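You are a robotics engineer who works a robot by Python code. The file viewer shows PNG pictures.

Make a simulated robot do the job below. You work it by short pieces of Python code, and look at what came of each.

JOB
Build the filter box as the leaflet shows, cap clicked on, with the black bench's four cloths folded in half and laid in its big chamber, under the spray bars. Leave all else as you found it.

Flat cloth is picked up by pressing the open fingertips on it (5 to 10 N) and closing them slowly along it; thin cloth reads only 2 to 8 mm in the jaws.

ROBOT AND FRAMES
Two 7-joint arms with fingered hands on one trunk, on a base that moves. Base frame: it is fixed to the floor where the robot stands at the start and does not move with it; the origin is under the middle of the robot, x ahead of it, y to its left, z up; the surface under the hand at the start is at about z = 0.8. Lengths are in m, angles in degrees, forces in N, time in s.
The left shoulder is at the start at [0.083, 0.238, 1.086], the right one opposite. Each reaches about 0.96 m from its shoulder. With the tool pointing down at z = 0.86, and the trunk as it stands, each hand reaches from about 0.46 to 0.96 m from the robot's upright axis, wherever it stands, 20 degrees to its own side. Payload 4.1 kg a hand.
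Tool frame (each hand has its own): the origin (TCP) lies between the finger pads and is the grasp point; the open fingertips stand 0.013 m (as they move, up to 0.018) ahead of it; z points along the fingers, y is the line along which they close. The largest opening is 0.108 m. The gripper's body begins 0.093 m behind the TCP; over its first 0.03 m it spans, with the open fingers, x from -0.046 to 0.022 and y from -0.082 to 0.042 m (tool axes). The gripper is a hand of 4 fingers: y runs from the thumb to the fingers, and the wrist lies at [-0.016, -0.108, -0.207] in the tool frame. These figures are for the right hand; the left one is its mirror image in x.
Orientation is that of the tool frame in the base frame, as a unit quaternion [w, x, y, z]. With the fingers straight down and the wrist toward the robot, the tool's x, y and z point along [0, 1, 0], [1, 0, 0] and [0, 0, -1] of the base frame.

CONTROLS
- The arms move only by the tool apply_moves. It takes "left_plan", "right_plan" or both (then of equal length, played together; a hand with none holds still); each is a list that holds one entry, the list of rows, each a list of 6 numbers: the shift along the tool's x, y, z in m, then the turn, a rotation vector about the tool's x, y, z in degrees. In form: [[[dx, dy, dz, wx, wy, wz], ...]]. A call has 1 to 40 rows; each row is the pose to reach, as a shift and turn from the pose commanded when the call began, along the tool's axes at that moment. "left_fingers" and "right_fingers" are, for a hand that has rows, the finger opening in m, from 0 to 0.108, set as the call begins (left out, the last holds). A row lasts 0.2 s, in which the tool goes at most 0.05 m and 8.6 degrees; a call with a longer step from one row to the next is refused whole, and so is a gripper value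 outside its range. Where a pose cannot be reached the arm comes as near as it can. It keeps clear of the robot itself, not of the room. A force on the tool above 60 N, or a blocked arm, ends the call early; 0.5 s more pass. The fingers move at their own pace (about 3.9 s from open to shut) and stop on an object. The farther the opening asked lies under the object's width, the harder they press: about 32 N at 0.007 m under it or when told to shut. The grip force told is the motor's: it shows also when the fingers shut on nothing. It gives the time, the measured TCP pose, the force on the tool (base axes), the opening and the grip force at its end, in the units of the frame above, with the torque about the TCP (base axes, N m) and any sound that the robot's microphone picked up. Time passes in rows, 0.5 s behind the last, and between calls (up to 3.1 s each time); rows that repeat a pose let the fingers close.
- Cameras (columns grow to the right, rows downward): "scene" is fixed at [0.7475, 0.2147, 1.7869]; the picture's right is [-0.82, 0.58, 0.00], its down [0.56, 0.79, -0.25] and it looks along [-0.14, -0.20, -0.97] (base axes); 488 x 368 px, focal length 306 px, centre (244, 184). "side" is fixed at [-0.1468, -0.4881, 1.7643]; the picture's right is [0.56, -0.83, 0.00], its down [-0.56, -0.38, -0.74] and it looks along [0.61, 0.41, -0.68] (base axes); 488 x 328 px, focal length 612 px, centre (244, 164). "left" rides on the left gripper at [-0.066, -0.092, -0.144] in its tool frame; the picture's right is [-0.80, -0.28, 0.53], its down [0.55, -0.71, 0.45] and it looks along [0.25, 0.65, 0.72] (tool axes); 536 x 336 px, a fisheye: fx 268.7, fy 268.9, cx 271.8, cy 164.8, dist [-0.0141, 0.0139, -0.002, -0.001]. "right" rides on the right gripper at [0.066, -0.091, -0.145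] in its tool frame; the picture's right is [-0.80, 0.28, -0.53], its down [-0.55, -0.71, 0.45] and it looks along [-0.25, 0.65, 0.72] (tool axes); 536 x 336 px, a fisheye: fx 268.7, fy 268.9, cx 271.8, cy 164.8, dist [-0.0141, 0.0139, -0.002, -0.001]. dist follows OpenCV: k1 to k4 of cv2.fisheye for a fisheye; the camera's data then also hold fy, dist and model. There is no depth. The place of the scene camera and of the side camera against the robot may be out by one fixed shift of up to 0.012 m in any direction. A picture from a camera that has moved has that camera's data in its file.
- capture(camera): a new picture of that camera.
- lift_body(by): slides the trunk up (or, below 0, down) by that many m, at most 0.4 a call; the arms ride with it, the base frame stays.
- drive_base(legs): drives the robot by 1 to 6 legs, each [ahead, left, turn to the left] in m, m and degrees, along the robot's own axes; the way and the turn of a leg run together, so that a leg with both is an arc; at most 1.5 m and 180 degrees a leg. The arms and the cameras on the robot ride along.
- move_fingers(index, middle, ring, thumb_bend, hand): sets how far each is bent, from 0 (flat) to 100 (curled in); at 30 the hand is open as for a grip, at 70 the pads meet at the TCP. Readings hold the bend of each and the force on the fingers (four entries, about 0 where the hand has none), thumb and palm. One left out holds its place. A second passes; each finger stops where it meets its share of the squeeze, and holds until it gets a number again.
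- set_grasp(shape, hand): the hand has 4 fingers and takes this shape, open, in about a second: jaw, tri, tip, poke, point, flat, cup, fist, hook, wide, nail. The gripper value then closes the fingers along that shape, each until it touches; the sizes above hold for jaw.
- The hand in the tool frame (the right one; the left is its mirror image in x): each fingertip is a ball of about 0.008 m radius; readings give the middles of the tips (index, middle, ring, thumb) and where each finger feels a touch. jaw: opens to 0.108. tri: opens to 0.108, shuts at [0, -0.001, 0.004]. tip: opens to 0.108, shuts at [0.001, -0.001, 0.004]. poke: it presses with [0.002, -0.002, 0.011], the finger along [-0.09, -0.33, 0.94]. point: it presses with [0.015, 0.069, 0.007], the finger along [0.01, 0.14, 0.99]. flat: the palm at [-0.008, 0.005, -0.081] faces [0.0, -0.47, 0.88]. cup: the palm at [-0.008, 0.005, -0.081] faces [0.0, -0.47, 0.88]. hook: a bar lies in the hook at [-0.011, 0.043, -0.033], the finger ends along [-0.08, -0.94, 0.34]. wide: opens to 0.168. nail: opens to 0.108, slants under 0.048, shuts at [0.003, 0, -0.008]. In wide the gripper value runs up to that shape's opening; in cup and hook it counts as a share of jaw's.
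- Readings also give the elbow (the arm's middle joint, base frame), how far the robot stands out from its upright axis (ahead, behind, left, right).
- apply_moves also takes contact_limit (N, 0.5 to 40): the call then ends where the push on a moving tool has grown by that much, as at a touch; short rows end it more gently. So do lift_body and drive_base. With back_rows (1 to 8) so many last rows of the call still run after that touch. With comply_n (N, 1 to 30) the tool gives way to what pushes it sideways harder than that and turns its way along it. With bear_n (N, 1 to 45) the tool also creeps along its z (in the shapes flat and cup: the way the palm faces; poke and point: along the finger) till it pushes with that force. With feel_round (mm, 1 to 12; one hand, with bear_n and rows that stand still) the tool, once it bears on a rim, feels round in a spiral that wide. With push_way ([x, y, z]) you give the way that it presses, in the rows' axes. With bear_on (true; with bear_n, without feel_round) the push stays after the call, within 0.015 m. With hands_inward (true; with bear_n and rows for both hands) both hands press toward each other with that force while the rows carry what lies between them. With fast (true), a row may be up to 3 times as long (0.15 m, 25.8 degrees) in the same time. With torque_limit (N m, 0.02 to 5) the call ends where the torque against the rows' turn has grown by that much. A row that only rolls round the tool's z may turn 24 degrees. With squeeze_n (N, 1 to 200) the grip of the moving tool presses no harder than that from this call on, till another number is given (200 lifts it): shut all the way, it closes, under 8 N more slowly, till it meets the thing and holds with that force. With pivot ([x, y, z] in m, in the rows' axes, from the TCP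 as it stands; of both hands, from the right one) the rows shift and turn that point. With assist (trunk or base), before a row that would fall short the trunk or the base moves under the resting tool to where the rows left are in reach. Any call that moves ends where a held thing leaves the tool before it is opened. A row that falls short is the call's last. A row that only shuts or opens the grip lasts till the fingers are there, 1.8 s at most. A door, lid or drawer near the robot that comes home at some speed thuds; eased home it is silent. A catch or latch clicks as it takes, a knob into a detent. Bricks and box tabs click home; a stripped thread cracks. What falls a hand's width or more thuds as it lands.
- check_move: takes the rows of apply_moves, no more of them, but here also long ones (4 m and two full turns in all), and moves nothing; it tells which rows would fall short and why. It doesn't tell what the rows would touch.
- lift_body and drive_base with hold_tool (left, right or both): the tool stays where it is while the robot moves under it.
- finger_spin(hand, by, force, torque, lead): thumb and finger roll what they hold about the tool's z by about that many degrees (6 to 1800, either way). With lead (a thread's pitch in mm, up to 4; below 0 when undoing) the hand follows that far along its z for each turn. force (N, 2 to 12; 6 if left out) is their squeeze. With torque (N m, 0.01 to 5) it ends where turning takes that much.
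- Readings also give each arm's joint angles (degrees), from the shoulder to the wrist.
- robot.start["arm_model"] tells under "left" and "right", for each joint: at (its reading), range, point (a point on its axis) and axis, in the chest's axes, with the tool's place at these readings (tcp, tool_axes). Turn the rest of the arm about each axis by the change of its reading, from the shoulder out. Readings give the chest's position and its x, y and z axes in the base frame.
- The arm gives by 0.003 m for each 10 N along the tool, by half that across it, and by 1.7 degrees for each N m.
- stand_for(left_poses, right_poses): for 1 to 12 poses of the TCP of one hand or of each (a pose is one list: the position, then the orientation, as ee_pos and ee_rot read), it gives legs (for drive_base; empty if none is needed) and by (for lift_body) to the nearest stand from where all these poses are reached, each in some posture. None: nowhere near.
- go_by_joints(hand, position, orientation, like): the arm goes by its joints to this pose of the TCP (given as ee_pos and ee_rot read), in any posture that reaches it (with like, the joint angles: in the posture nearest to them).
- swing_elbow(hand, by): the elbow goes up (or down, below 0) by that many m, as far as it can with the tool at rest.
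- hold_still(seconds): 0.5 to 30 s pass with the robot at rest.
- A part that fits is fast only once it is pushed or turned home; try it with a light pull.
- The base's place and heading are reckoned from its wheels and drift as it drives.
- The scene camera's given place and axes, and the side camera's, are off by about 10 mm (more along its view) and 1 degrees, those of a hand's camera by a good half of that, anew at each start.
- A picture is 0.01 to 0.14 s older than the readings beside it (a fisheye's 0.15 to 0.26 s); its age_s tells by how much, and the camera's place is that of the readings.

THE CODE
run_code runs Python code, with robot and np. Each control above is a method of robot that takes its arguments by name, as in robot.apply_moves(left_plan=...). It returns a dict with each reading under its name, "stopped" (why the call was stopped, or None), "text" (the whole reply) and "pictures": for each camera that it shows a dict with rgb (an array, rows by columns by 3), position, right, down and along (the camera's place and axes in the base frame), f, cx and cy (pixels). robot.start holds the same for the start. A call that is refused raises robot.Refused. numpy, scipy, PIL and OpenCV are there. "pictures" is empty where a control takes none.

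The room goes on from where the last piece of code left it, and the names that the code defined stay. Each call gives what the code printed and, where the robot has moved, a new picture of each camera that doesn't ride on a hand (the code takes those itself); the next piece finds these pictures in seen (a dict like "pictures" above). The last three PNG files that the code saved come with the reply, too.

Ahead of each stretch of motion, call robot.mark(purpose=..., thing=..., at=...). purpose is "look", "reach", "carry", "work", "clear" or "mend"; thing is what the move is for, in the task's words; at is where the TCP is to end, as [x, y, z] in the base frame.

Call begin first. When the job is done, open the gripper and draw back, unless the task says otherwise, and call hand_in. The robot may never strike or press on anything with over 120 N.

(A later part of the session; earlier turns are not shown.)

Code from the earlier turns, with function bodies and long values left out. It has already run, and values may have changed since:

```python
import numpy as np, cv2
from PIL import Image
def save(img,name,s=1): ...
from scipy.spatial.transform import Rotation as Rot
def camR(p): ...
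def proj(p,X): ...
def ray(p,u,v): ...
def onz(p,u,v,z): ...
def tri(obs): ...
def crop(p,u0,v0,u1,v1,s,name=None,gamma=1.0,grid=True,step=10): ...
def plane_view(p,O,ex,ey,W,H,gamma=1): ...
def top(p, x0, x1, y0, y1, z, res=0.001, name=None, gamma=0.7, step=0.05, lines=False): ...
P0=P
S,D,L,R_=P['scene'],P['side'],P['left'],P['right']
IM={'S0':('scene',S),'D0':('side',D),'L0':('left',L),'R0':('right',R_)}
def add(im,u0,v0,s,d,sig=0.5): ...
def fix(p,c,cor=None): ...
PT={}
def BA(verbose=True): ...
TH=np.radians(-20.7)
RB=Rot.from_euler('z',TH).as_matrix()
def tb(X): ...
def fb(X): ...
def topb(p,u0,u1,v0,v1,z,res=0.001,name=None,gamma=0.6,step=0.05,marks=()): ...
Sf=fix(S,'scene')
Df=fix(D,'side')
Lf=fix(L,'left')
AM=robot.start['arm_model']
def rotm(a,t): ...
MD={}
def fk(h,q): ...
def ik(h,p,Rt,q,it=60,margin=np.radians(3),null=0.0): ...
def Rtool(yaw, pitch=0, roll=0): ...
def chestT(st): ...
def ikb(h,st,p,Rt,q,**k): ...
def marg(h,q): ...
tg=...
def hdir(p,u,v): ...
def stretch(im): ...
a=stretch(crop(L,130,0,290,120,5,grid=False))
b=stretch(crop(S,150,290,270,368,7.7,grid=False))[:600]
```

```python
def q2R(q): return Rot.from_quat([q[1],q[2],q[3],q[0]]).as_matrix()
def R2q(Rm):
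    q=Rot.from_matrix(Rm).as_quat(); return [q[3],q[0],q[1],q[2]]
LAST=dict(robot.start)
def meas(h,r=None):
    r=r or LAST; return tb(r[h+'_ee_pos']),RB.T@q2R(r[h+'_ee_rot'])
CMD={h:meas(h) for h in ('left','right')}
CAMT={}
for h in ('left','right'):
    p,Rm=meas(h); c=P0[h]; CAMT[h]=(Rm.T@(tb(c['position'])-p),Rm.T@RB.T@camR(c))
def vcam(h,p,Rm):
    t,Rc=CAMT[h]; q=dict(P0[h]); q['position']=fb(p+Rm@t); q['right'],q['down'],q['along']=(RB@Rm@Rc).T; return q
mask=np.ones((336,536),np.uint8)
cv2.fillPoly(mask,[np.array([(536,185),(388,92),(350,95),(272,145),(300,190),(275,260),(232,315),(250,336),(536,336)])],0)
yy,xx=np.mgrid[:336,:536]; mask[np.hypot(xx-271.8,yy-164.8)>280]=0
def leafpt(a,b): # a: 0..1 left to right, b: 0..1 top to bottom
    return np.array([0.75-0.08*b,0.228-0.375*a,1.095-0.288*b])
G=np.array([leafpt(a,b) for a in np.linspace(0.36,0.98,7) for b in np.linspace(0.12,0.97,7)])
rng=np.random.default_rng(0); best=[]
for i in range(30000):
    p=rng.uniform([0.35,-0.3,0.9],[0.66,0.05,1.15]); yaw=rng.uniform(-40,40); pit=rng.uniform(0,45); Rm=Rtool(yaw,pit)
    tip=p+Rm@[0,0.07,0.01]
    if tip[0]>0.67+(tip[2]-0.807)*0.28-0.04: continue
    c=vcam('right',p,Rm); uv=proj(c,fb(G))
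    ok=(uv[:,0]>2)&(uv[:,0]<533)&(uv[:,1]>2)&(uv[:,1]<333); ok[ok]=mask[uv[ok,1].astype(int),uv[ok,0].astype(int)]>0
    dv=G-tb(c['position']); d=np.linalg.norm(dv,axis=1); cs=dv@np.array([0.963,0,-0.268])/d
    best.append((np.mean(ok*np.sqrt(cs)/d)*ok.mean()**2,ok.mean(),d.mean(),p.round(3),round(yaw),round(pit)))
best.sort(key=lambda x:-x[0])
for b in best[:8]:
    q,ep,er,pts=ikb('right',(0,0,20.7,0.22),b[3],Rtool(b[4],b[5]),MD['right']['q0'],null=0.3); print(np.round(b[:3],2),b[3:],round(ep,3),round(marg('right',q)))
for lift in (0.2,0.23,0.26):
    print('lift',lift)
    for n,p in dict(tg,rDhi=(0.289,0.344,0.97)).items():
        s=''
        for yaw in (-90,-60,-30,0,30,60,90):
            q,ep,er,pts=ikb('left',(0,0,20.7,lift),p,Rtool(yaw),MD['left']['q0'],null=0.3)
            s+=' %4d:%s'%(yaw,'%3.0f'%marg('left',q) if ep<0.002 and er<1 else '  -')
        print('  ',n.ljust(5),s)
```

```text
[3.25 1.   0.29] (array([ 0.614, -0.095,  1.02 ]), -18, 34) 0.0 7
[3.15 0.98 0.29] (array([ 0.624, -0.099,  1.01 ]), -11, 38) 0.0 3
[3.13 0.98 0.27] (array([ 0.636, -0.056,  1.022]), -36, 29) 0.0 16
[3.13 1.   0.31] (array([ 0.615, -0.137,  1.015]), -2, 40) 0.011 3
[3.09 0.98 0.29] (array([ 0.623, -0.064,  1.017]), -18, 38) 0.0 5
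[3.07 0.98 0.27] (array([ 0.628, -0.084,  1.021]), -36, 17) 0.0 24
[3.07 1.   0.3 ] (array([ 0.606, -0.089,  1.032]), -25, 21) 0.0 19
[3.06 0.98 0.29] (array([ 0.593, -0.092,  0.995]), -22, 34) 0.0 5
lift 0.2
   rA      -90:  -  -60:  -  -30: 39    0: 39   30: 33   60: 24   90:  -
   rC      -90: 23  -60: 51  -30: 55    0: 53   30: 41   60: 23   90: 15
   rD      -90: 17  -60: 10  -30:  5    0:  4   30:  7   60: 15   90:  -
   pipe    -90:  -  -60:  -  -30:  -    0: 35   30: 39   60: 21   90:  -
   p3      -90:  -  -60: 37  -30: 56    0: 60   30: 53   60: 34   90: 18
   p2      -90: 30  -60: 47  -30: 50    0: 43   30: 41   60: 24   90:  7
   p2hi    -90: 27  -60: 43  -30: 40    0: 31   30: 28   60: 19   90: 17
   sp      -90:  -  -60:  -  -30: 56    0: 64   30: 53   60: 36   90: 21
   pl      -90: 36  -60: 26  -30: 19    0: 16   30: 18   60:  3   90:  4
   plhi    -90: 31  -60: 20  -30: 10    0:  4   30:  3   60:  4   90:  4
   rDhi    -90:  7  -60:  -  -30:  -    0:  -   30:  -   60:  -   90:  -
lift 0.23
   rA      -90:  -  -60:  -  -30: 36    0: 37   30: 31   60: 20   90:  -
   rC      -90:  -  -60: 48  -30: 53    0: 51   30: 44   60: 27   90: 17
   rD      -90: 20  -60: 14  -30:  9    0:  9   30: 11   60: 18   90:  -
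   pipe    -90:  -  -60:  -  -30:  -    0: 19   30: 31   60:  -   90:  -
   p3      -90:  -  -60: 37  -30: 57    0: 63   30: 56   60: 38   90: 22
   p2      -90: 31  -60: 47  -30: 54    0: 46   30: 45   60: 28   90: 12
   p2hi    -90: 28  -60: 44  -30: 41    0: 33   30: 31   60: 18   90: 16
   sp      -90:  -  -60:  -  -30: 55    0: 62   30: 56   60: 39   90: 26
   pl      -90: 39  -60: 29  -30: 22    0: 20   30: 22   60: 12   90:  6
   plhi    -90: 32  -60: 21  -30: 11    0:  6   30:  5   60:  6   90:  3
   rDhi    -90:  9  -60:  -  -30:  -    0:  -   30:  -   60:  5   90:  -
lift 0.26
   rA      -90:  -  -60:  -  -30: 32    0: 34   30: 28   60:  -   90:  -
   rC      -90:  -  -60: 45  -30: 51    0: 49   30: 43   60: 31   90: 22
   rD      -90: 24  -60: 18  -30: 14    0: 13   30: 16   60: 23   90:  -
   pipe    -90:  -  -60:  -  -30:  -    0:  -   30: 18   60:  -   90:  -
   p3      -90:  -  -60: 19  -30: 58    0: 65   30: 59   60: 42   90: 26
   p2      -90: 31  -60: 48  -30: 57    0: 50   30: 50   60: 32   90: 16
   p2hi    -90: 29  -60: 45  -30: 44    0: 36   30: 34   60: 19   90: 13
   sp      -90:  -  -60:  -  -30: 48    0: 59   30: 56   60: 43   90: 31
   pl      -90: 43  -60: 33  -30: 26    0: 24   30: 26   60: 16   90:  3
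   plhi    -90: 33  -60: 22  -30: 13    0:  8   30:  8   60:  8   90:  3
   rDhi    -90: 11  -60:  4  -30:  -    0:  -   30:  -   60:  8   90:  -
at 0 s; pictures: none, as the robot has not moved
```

```python
from scipy.spatial.transform import Slerp
from scipy.interpolate import PchipInterpolator
LOG=[]
def upd(r,show=('left','right'),short=False):
    global LAST
    LAST={**LAST,**{k:v for k,v in r.items() if k!='pictures'}}; LOG.append(r['text'])
    print('t',r.get('time_s'),'stopped:',r.get('stopped'))
    extra=[l for l in r['text'].split('\n') if not l.startswith(('left_','right_','time_s','trunk','robot x','stands','chest'))]
    if extra: print('  TEXT:',' | '.join(extra)[:600])
    for h in show:
        p,Rm=meas(h); y=Rm[:,1]; 
        print(' ',h,'p',p.round(4),'yaw %.1f'%np.degrees(np.arctan2(y[1],y[0])),'z',Rm[:,2].round(3),'F',tb(LAST[h+'_ft_force']).round(1),'T',tb(LAST[h+'_ft_torque']).round(2),'open',LAST[h+'_opening'],'grip',LAST[h+'_finger_force'],LAST[h+'_finger forces'])
        if not short: print('    q',LAST[h+'_joint angles'],'elbow',tb(LAST[h+'_elbow']).round(3),'tips',LAST[h+'_fingertips'],'chest z',LAST['chest position'][2])
    return r
def dense(start,wps,smooth=True):
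    ps=np.array([start[0]]+[np.array(w[0],float) for w in wps]); Rs=Rot.from_matrix([start[1]]+[w[1] for w in wps])
    seg=np.maximum(np.linalg.norm(np.diff(ps,axis=0),axis=1)/0.05,np.degrees((Rs[1:]*Rs[:-1].inv()).magnitude())/8.6)+1e-6
    t=np.r_[0,np.cumsum(seg)]
    pf=PchipInterpolator(t,ps) if smooth and len(ps)>2 else (lambda s:np.stack([np.interp(s,t,ps[:,k]) for k in range(3)],-1))
    return t[-1],pf,Slerp(t,Rs)
def sample(start,wps,speed=0.85,n=None,smooth=True,ease=True):
    T,pf,sl=dense(start,wps,smooth)
    s=np.linspace(0,T,400); P_=pf(s); R_s=sl(s)
    c=np.r_[0,np.cumsum(np.maximum(np.linalg.norm(np.diff(P_,axis=0),axis=1)/0.05,np.degrees((R_s[1:]*R_s[:-1].inv()).magnitude())/8.6)+1e-12)]
    def prof(n):
        w=np.ones(n)
        if ease and n>=4: w[0]=0.55; w[-1]=0.35; w[-2]=0.75
        return w
    if n is None:
        n=1
        while c[-1]/prof(n).sum()>speed: n+=1
    w=prof(n); cs=np.cumsum(w)/w.sum()*c[-1]; ss=np.clip(np.interp(cs,c,s),0,T); ss[-1]=T
    return [(p,Rm) for p,Rm in zip(pf(ss),sl(ss).as_matrix())]
def torows(start,poses):
    p0,R0=start
    return [list(map(float,np.r_[R0.T@(p-p0),np.degrees(Rot.from_matrix(R0.T@Rm).as_rotvec())])) for p,Rm in poses]
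def plan(left=None,right=None,speed=0.85,hold=0,n=None,smooth=True,ease=True):
    W={h:w for h,w in (('left',left),('right',right)) if w is not None}
    if n is None: n=max(len(sample(CMD[h],w,speed,None,smooth,ease)) for h,w in W.items())
    return {h:(lambda s:s+[s[-1]]*hold)(sample(CMD[h],w,speed,n,smooth,ease)) for h,w in W.items()}
def chk(**k):
    PS=plan(**k); r=robot.check_move(**{h+'_plan':[torows(CMD[h],ps)] for h,ps in PS.items()}); print(len(list(PS.values())[0]),'rows:',r['text'][:700]); return r
def play(PS,lf=None,rf=None,short=False,**kw):
    a={h+'_plan':[torows(CMD[h],ps)] for h,ps in PS.items()}
    if lf is not None: a['left_fingers']=lf
    if rf is not None: a['right_fingers']=rf
    r=robot.apply_moves(**a,**kw); upd(r,tuple(PS),short)
    for h,ps in PS.items():
        m=meas(h)
        if r['stopped'] or 'bear_n' in kw or 'comply_n' in kw or np.linalg.norm(m[0]-ps[-1][0])>0.012: CMD[h]=m
        else: CMD[h]=ps[-1]
    return r
def mv(left=None,right=None,speed=0.85,hold=0,n=None,smooth=True,ease=True,**kw):
    return play(plan(left,right,speed,hold,n,smooth,ease),**kw)
def sync():
    for h in CMD: CMD[h]=meas(h)
def mark(purpose,thing,at): robot.mark(purpose=purpose,thing=thing,at=[float(x) for x in fb(at)])
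def cap(c,name=None):
    p=robot.capture(camera=c)['pictures'][c]
    if name: IM[name]=(c,p)
    return p
def F(name): return fix(IM[name][1],IM[name][0])
tgt=(np.array([0.60,-0.09,1.025]),Rtool(-20,22))
chk(right=[tgt])
mark('look','leaflet',tgt[0])
mv(right=[tgt],hold=1)
cap('right','R1')
Rl=F('R1')
res=0.00033
exl=fb([0,-1,0]); eyl=leafpt(0,1)-leafpt(0,0); eyl=fb(eyl/np.linalg.norm(eyl))
save(plane_view(Rl,fb(leafpt(0,0))-0.02*exl-0.01*eyl,exl*res,eyl*res,int(0.44/res),int(0.33/res),0.7),'a.png')
save(Rl['rgb'],'b.png',2.5)
```

```text
8 rows: every row is in reach
right fingertips at the last pose, as now bent (base frame): [[0.578, -0.328, 1.045], [0.566, -0.343, 1.045], [0.554, -0.355, 1.049], [0.481, -0.265, 1.001]]
t 2.8 stopped: None
  TEXT: right joints allow a turn about the tool's z of: [270.0, -80.0]
  right p [ 0.6    -0.0901  1.0255] yaw -19.9 z [ 0.352 -0.127 -0.927] F [2.2 0.5 0. ] T [-0.08  0.21 -0.05] open 0.1079 grip 0.1 [0.0, 0.1, 0.1, 0.0, 0.0, 0.1]
    q [91.9, 74.4, -65.8, 132.2, -123.8, 115.5, -74.8] elbow [ 0.486 -0.371  1.214] tips [[0.0087, 0.0607, 0.004], [-0.0098, 0.0624, 0.0032], [-0.0285, 0.0619, 0.0004], [-0.0073, -0.0619, 0.0019]] chest z 1.0816
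at 3 s; pictures: scene, side, a.png, b.png
```

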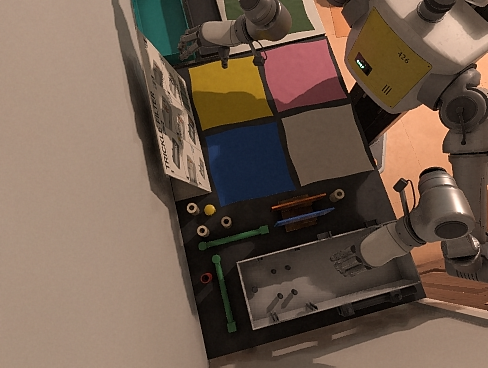

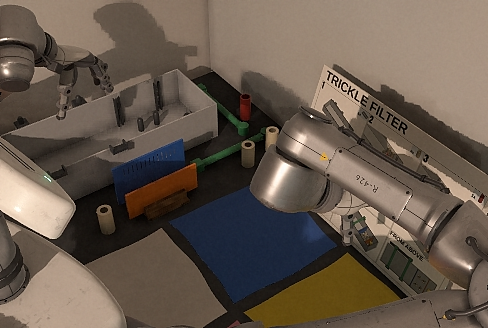

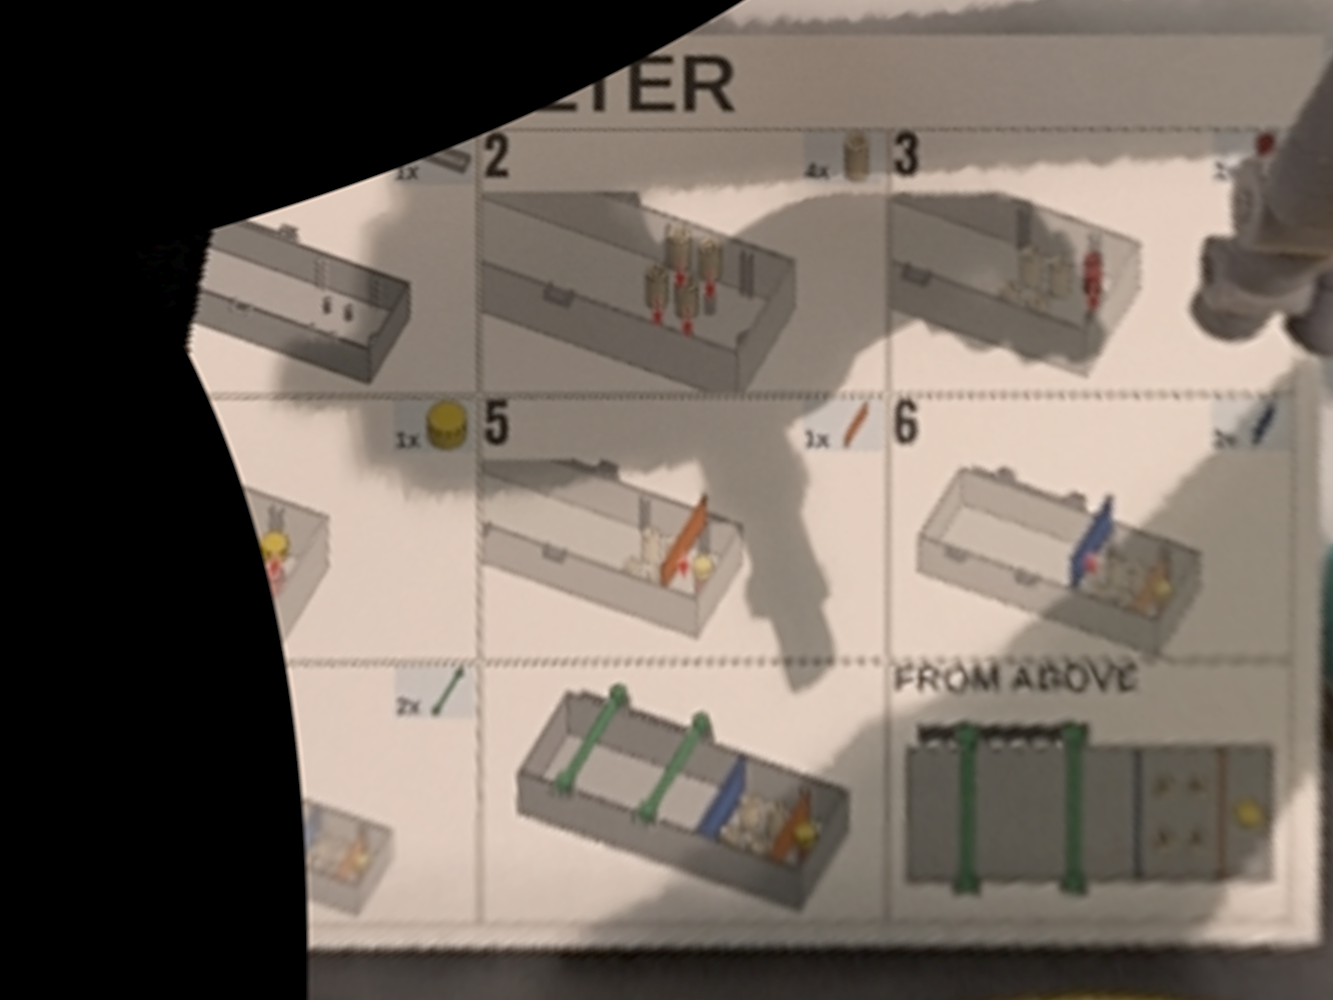

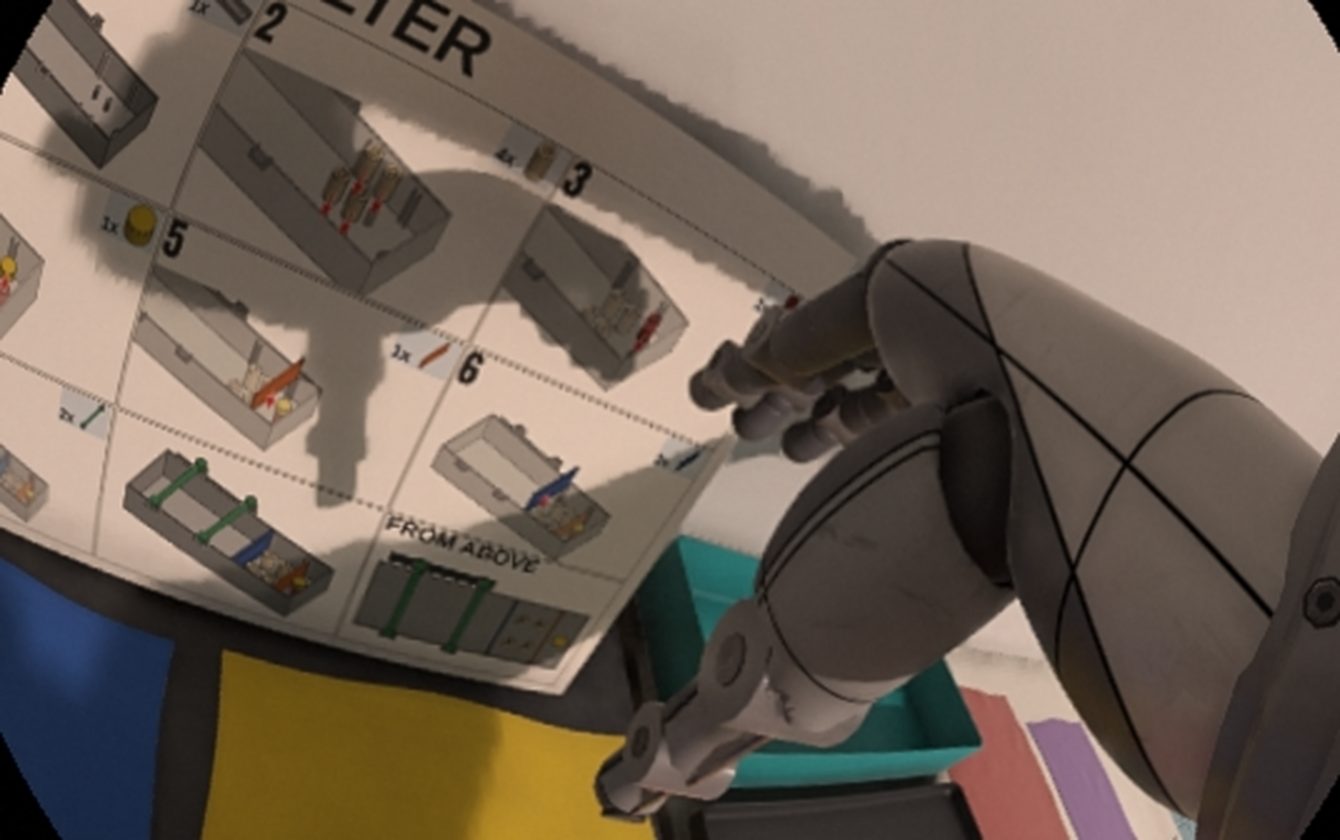

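```python
a=crop(Rl,190,170,290,230,12,gamma=0.6,grid=False); b=crop(Rl,45,175,145,250,12,gamma=0.6,grid=False)
save(a,'a.png'); save(b,'b.png')
crop(Rl,135,210,245,275,11,'c.png',gamma=0.6,grid=False)
```

```text
at 3 s; pictures: a.png, b.png, c.png
```

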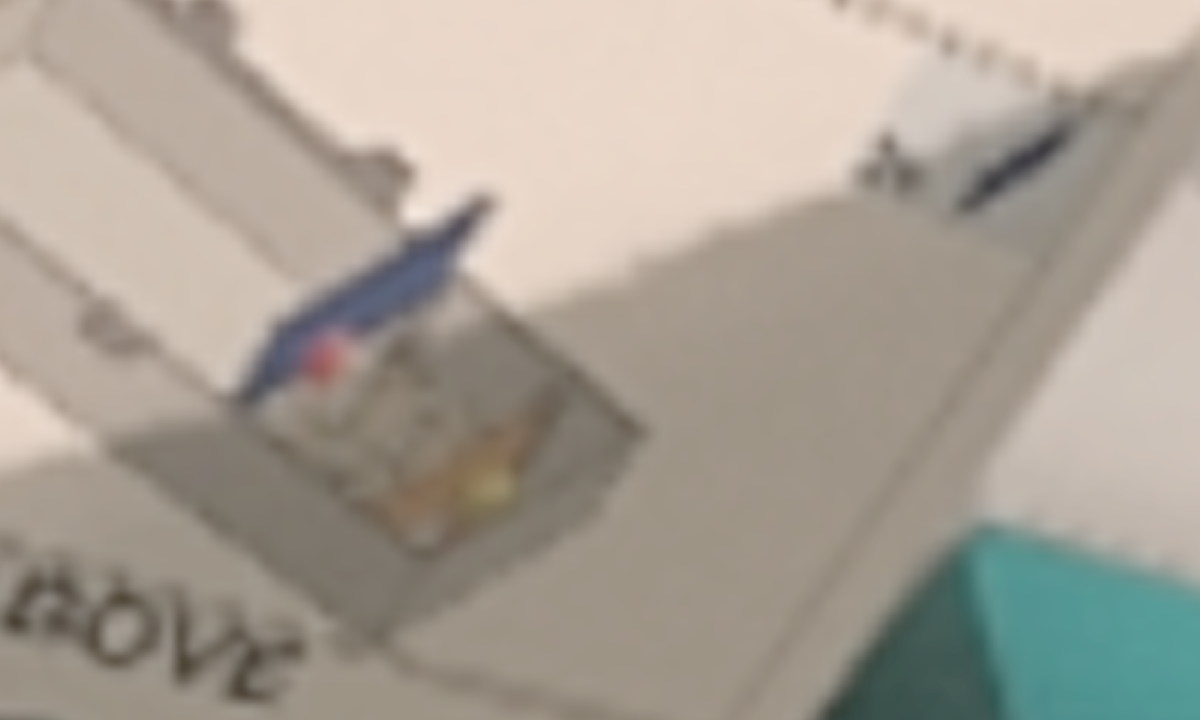

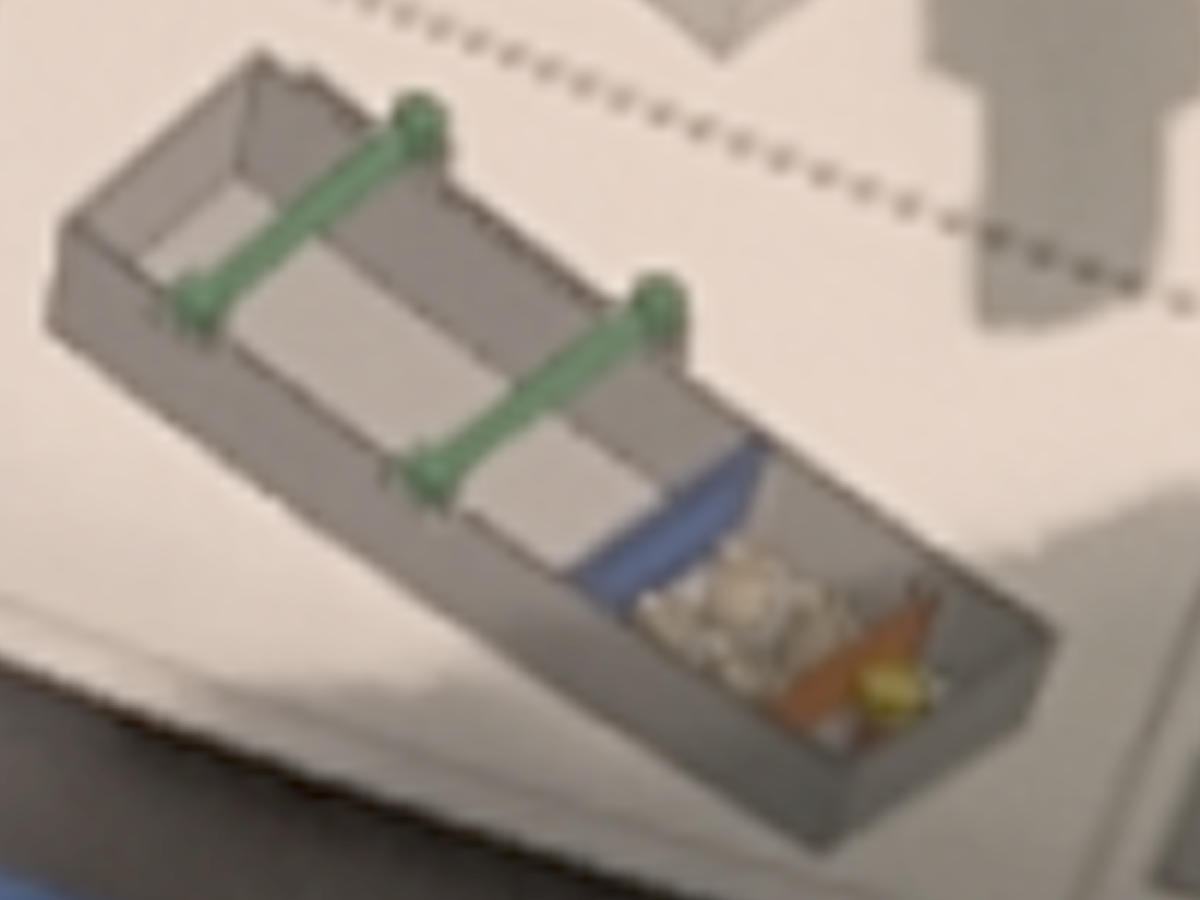

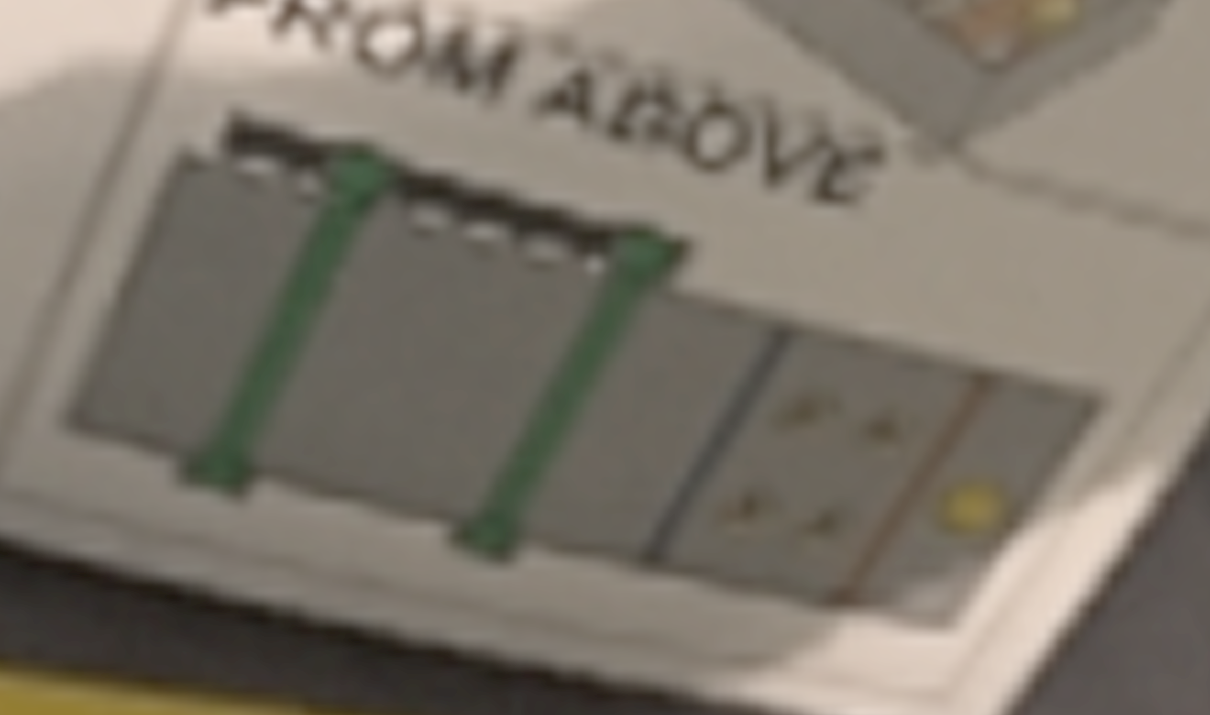

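```python
def stand():
    x,y,hd=LAST['robot x, y, heading']; b=tb([x,y,0]); return (b[0],b[1],hd+20.7,LAST['chest position'][2]-1.0815)
def simpath(h,wps,st=None,q=None,start=None,every=3):
    st=st or stand(); q=np.radians(LAST[h+'_joint angles']) if q is None else q
    ps=sample(start or CMD[h],wps)
    for i,(p,Rm) in enumerate(ps):
        q,ep,er,pts=ikb(h,st,p,Rm,q,it=18,null=0.1,margin=0.01)
        if i%every==0 or i==len(ps)-1 or ep>0.002: print(i,p.round(3),'err %.3f %.1f'%(ep,er),'marg %.0f'%marg(h,q),np.degrees(q).round(),'elb',pts[3].round(2))
    return q
for lift in (0.3,0.34):
    print(lift)
    q=simpath('left',[(CMD['left'][0],Rtool(20)),([0.289,0.344,0.97],Rtool(-95)),([0.289,0.344,0.85],Rtool(-95)),([0.289,0.344,0.98],Rtool(-95)),([0.5435,0.5156,0.98],Rtool(0)),([0.5435,0.5156,0.85],Rtool(0))],st=(0,0,20.7,lift))
```

```text
0.3
0 [0.355 0.503 1.012] err 0.000 0.0 marg 14 [  2.  46. -16. 130.  26. -78.  35.] elb [-0.08  0.51  1.11]
3 [0.347 0.485 1.011] err 0.000 0.0 marg 13 [  2.  58. -19. 131.  42. -64.  21.] elb [-0.09  0.56  1.17]
6 [0.332 0.447 1.007] err 0.000 0.0 marg 12 [  5.  66. -26. 132.  57. -54.   4.] elb [-0.09  0.59  1.22]
9 [0.313 0.403 1.   ] err 0.000 0.0 marg 10 [ 11.  70. -34. 134.  71. -52. -17.] elb [-0.07  0.6   1.25]
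12 [0.298 0.365 0.989] err 0.000 0.0 marg 11 [ 19.  69. -42. 133.  82. -56. -37.] elb [-0.04  0.61  1.25]
15 [0.289 0.345 0.974] err 0.000 0.0 marg 14 [ 27.  66. -49. 130.  91. -64. -56.] elb [0.01 0.61 1.24]
18 [0.289 0.344 0.872] err 0.000 0.0 marg 27 [ 25.  58. -57. 117.  87. -62. -69.] elb [0.02 0.58 1.2 ]
21 [0.289 0.344 0.952] err 0.000 0.0 marg 17 [ 29.  65. -54. 127.  92. -64. -62.] elb [0.02 0.61 1.24]
24 [0.31  0.358 0.98 ] err 0.000 0.0 marg 15 [ 28.  69. -51. 129.  89. -56. -46.] elb [0.   0.62 1.26]
27 [0.379 0.405 0.98 ] err 0.000 0.0 marg 23 [ 29.  67. -48. 121.  82. -51. -30.] elb [0.01 0.61 1.25]
30 [0.464 0.462 0.98 ] err 0.000 0.0 marg 36 [ 33.  61. -47. 108.  72. -49. -12.] elb [0.05 0.6  1.23]
33 [0.528 0.505 0.98 ] err 0.000 0.0 marg 46 [ 36.  54. -46.  98.  57. -50.  10.] elb [0.09 0.58 1.21]
36 [0.544 0.516 0.937] err 0.000 0.0 marg 52 [ 33.  48. -47.  92.  42. -50.  26.] elb [0.1  0.56 1.18]
39 [0.544 0.516 0.85 ] err 0.000 0.0 marg 64 [ 31.  42. -50.  80.  39. -40.  22.] elb [0.1  0.53 1.14]
0.34
0 [0.355 0.503 1.012] err 0.000 0.0 marg 18 [ -1.  43. -18. 126.  22. -73.  33.] elb [-0.08  0.5   1.14]
3 [0.347 0.485 1.011] err 0.000 0.0 marg 17 [  0.  55. -22. 127.  38. -60.  19.] elb [-0.1   0.55  1.19]
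6 [0.332 0.447 1.007] err 0.000 0.0 marg 16 [  4.  64. -30. 128.  53. -51.   2.] elb [-0.09  0.58  1.24]
9 [0.313 0.403 1.   ] err 0.000 0.0 marg 14 [ 11.  68. -40. 130.  67. -48. -19.] elb [-0.07  0.6   1.27]
12 [0.298 0.365 0.989] err 0.000 0.0 marg 15 [ 19.  68. -47. 129.  79. -53. -39.] elb [-0.03  0.6   1.28]
15 [0.289 0.345 0.974] err 0.000 0.0 marg 18 [ 26.  64. -53. 126.  89. -61. -59.] elb [0.01 0.6  1.27]
18 [0.289 0.344 0.872] err 0.000 0.0 marg 33 [ 25.  56. -60. 111.  86. -59. -72.] elb [0.03 0.57 1.22]
21 [0.289 0.344 0.952] err 0.000 0.0 marg 22 [ 28.  62. -57. 122.  90. -62. -65.] elb [0.02 0.6  1.26]
24 [0.31  0.358 0.98 ] err 0.000 0.0 marg 19 [ 27.  66. -54. 125.  86. -54. -49.] elb [0.   0.61 1.28]
27 [0.379 0.405 0.98 ] err 0.000 0.0 marg 27 [ 27.  64. -50. 117.  80. -49. -33.] elb [0.01 0.6  1.27]
30 [0.464 0.462 0.98 ] err 0.000 0.0 marg 40 [ 31.  58. -48. 104.  70. -47. -15.] elb [0.05 0.59 1.25]
33 [0.528 0.505 0.98 ] err 0.000 0.0 marg 50 [ 33.  51. -46.  94.  55. -48.   7.] elb [0.09 0.57 1.23]
36 [0.544 0.516 0.937] err 0.000 0.0 marg 57 [ 31.  44. -46.  87.  40. -47.  23.] elb [0.1  0.54 1.19]
39 [0.544 0.516 0.85 ] err 0.000 0.0 marg 60 [ 30.  37. -49.  73.  39. -36.  18.] elb [0.11 0.51 1.16]
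at 3 s; pictures: none, as the robot has not moved
```

```python
rD=tb(PT['rD'])
mark('reach','ring 1',[rD[0],rD[1],0.852])
upd(robot.lift_body(by=0.3,hold_tool='left')); sync()
upd(robot.set_grasp(shape='tri',hand='left'),('left',))
cap('left','L1')
chk(left=[([rD[0],rD[1],0.95],Rtool(-95))])
```

```text
t 7.6 stopped: None
  left p [0.3543 0.503  1.0122] yaw 20.7 z [-0.003 -0.001 -1.   ] F [ 1.8  0.4 -2.2] T [-0.02 -0.05  0.18] open 0.1075 grip 0.0 [0.0, 0.0, 0.0, 0.0, 0.0, 0.1]
    q [1.8, 45.4, -16.6, 131.2, 23.2, -80.8, 39.4] elbow [-0.074  0.512  1.107] tips [[-0.0093, 0.0607, 0.0036], [0.0105, 0.0618, 0.0039], [0.0281, 0.0625, -0.0004], [0.0063, -0.0613, 0.0026]] chest z 1.3813
  right p [ 0.5991 -0.0901  1.3252] yaw -19.9 z [ 0.352 -0.127 -0.927] F [ 0.9  0.1 -0.6] T [0.06 0.   0.09] open 0.1079 grip 0.1 [0.1, 0.1, 0.1, 0.0, 0.1, 0.0]
    q [92.6, 74.5, -66.7, 132.3, -123.5, 115.3, -74.3] elbow [ 0.485 -0.372  1.516] tips [[0.0087, 0.0607, 0.004], [-0.0098, 0.0624, 0.0032], [-0.0285, 0.0619, 0.0004], [-0.0073, -0.0619, 0.0019]] chest z 1.3813
t 8.5 stopped: None
  left p [0.3544 0.503  1.0124] yaw 20.7 z [-0.003 -0.001 -1.   ] F [ 1.6  0.2 -2.1] T [ 0.02 -0.06  0.2 ] open 0.1053 grip 0.0 [0.1, 0.0, 0.0, 0.0, 0.1, 0.0]
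    q [1.8, 45.4, -16.5, 131.2, 23.2, -80.9, 39.4] elbow [-0.074  0.512  1.107] tips [[-0.0098, 0.0618, 0.0041], [0.0105, 0.0618, 0.0039], [0.0273, -0.0085, -0.0545], [0.0063, -0.0613, 0.0026]] chest z 1.3811
18 rows: every row is in reach
left fingertips at the last pose, as now bent (base frame): [[0.356, 0.169, 0.947], [0.374, 0.159, 0.947], [0.42, 0.216, 1.006], [0.424, 0.271, 0.949]]
at 8 s; pictures: scene, side
```

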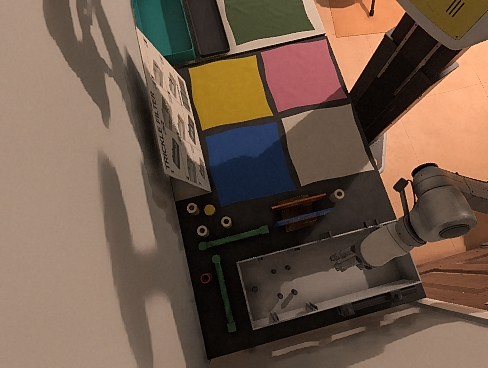

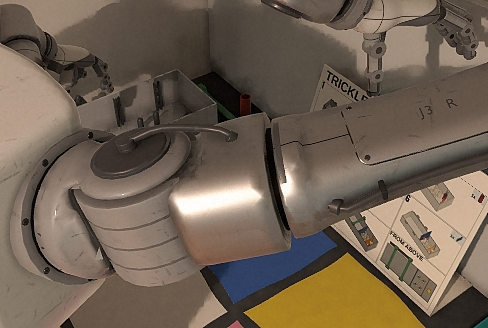

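```python
mv(left=[([rD[0],rD[1],0.95],Rtool(-95))],lf=0.056,hold=1)
cap('left','L2')
def show(name,out,marks=None,box=(0,0,536,336),s=2.8,gamma=0.6,step=20):
    p=F(name); im=crop(p,*box,s,None,gamma,step=step)
    for k,X in (marks or {}).items():
        u,v=proj(p,fb(X)); c=(int(round((u-box[0])*s)),int(round((v-box[1])*s)))
        if 0<=c[0]<im.shape[1] and 0<=c[1]<im.shape[0]:
            cv2.drawMarker(im,c,(255,0,0),cv2.MARKER_CROSS,9,1); cv2.putText(im,k,(c[0]+6,c[1]-6),0,0.4,(255,255,0),1)
    if out: Image.fromarray(im).save(out)
    return im
def tipsb(h):
    p,Rm=meas(h); return {h[0]+'t%d'%i:p+Rm@np.array(t) for i,t in enumerate(LAST[h+'_fingertips'])}
def allpts(): return {k:tb(x) for k,x in PT.items()}
show('L2','a.png',{**allpts(),**tipsb('left')});
```

```text
t 12.6 stopped: None
  TEXT: left joints allow a turn about the tool's z of: [200.0, -180.0]
  left p [0.2896 0.3444 0.9505] yaw -94.8 z [-0.     0.002 -1.   ] F [ 2.1 -0.5 -0.8] T [-0.02  0.09 -0.09] open 0.0559 grip 0.1 [0.0, 0.0, 0.0, 0.1, 0.0, 0.1]
    q [20.4, 59.0, -41.3, 126.8, 88.3, -73.7, -61.5] elbow [-0.003  0.585  1.194] tips [[-0.0091, 0.0362, 0.0035], [0.0093, 0.0362, 0.0041], [0.027, -0.0081, -0.0591], [0.003, -0.0358, 0.0032]] chest z 1.3819
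at 13 s; pictures: scene, side, a.png
```

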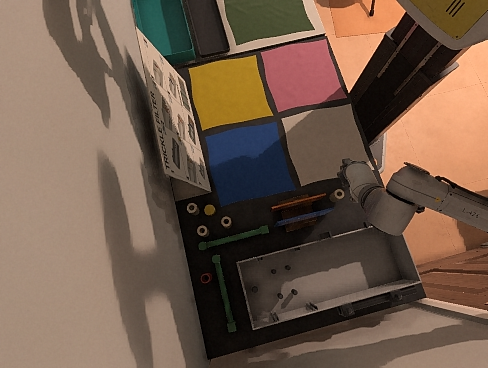

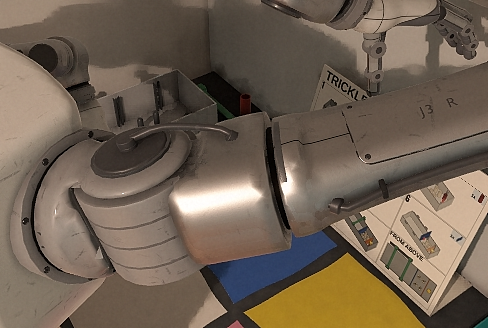

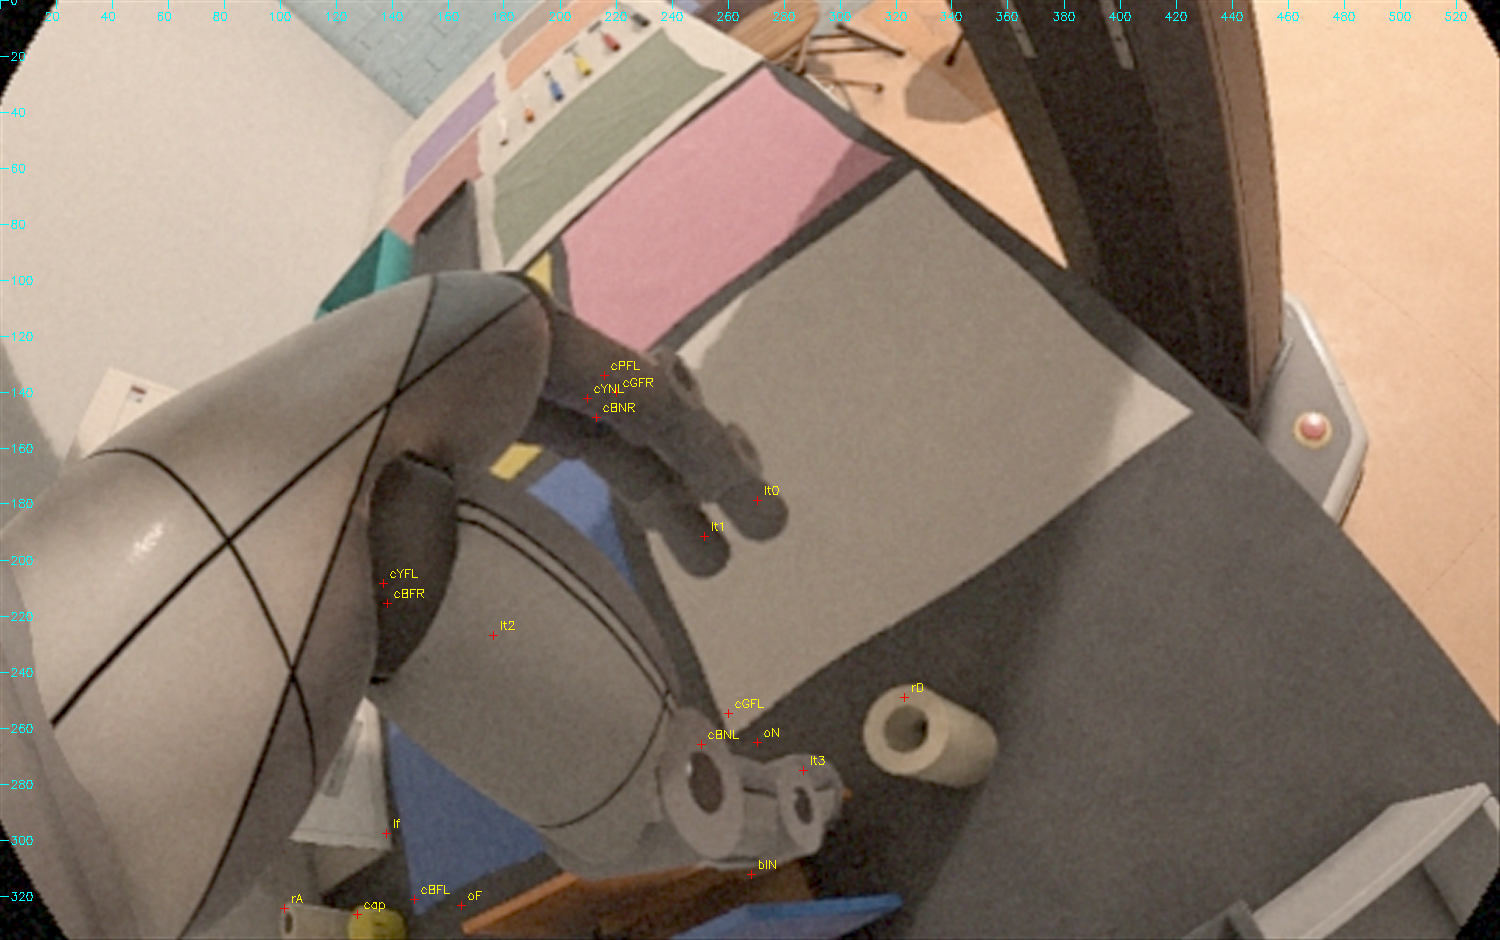

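```python
cap('scene','S2')
show('L2','a.png',None,(220,130,400,336),6,step=10)
show('L2','b.png',None,(180,10,440,170),5.5,step=10)
a=show('L2',None,None,(80,270,230,336),8,step=10); b=show('L2',None,None,(386,265,536,336),8,step=10); save(np.vstack([a,b]),'c.png')
```

```text
at 13 s; pictures: a.png, b.png, c.png
```

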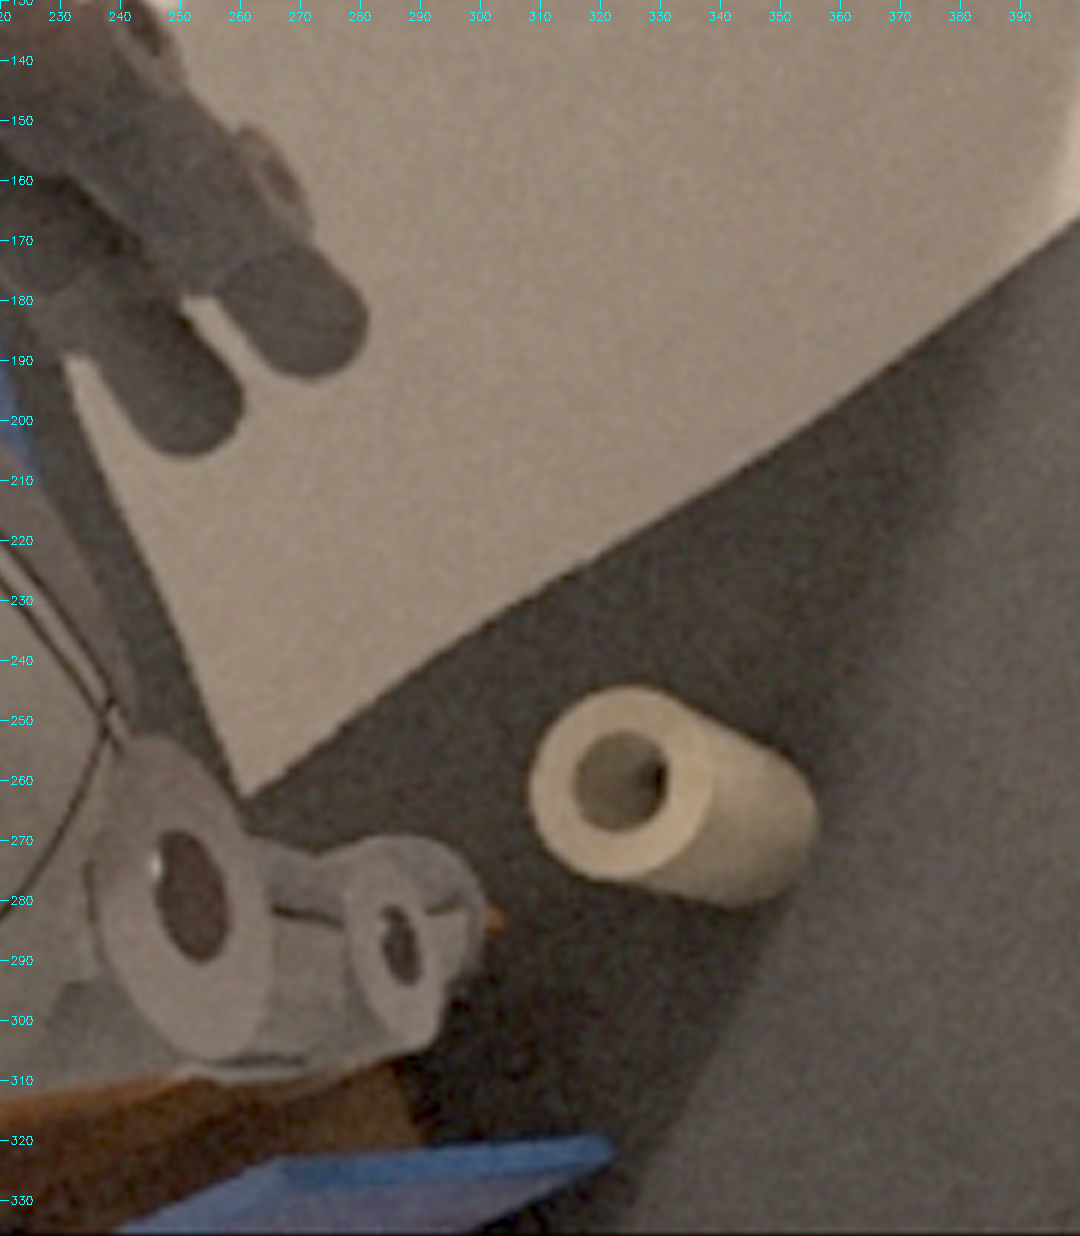

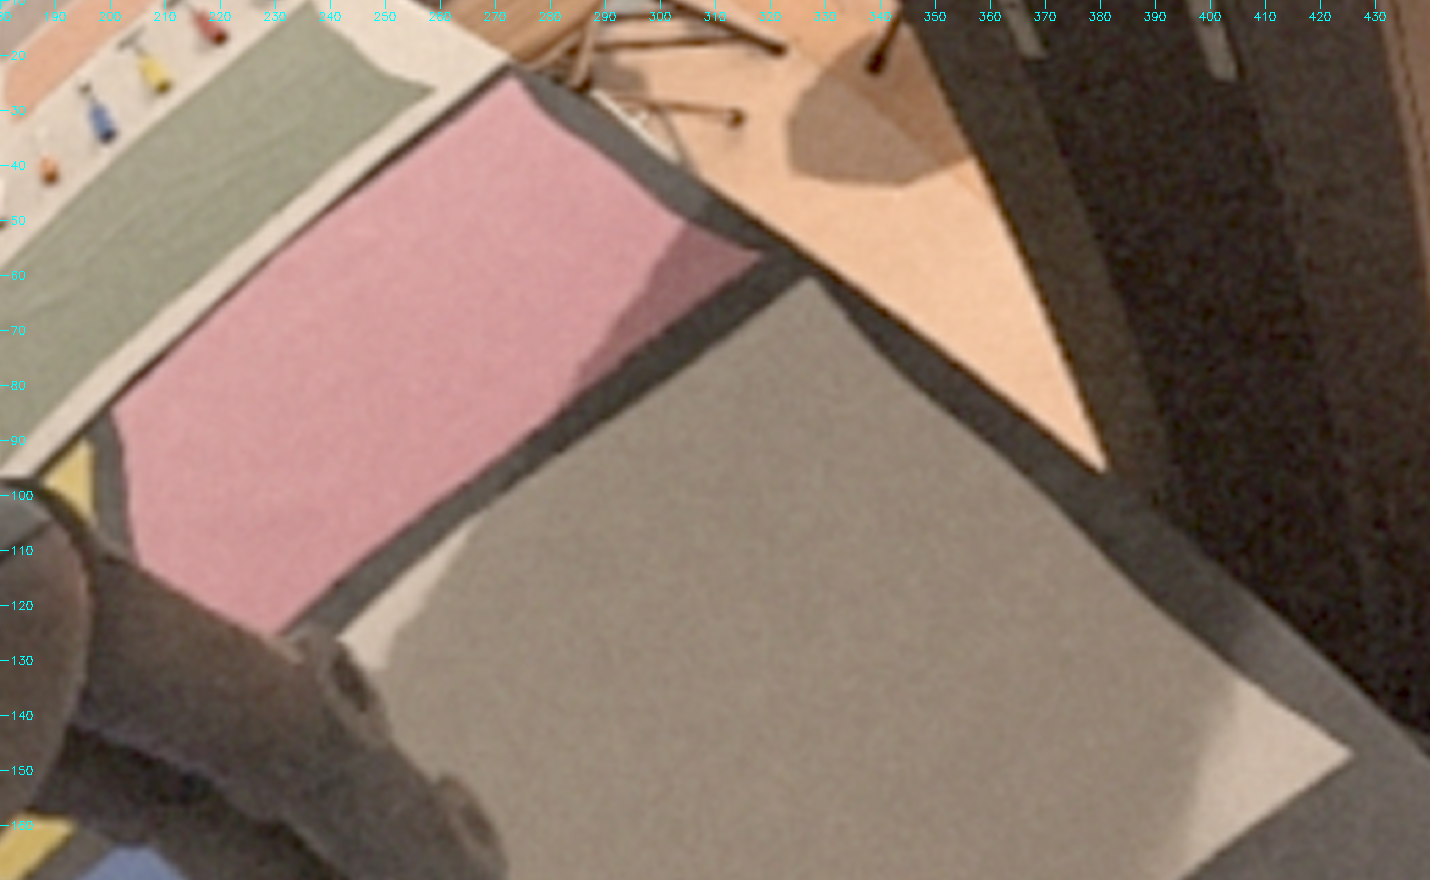

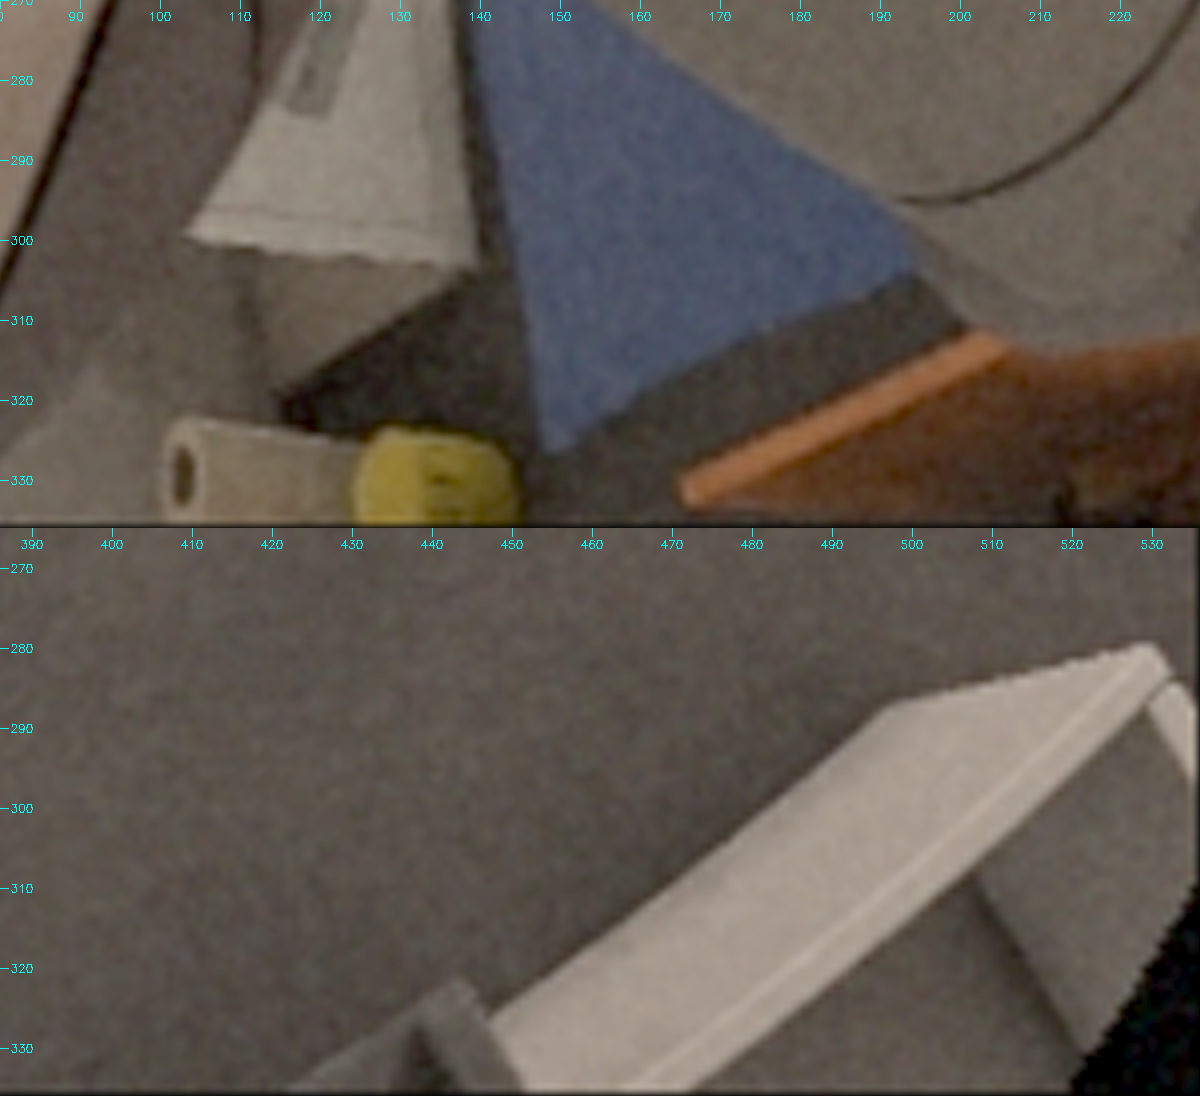

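```python
show('S2','a.png',None,(300,195,440,330),9,step=10)
show('S2','b.png',None,(170,20,390,210),6,step=10);
```

```text
at 13 s; pictures: a.png, b.png
```

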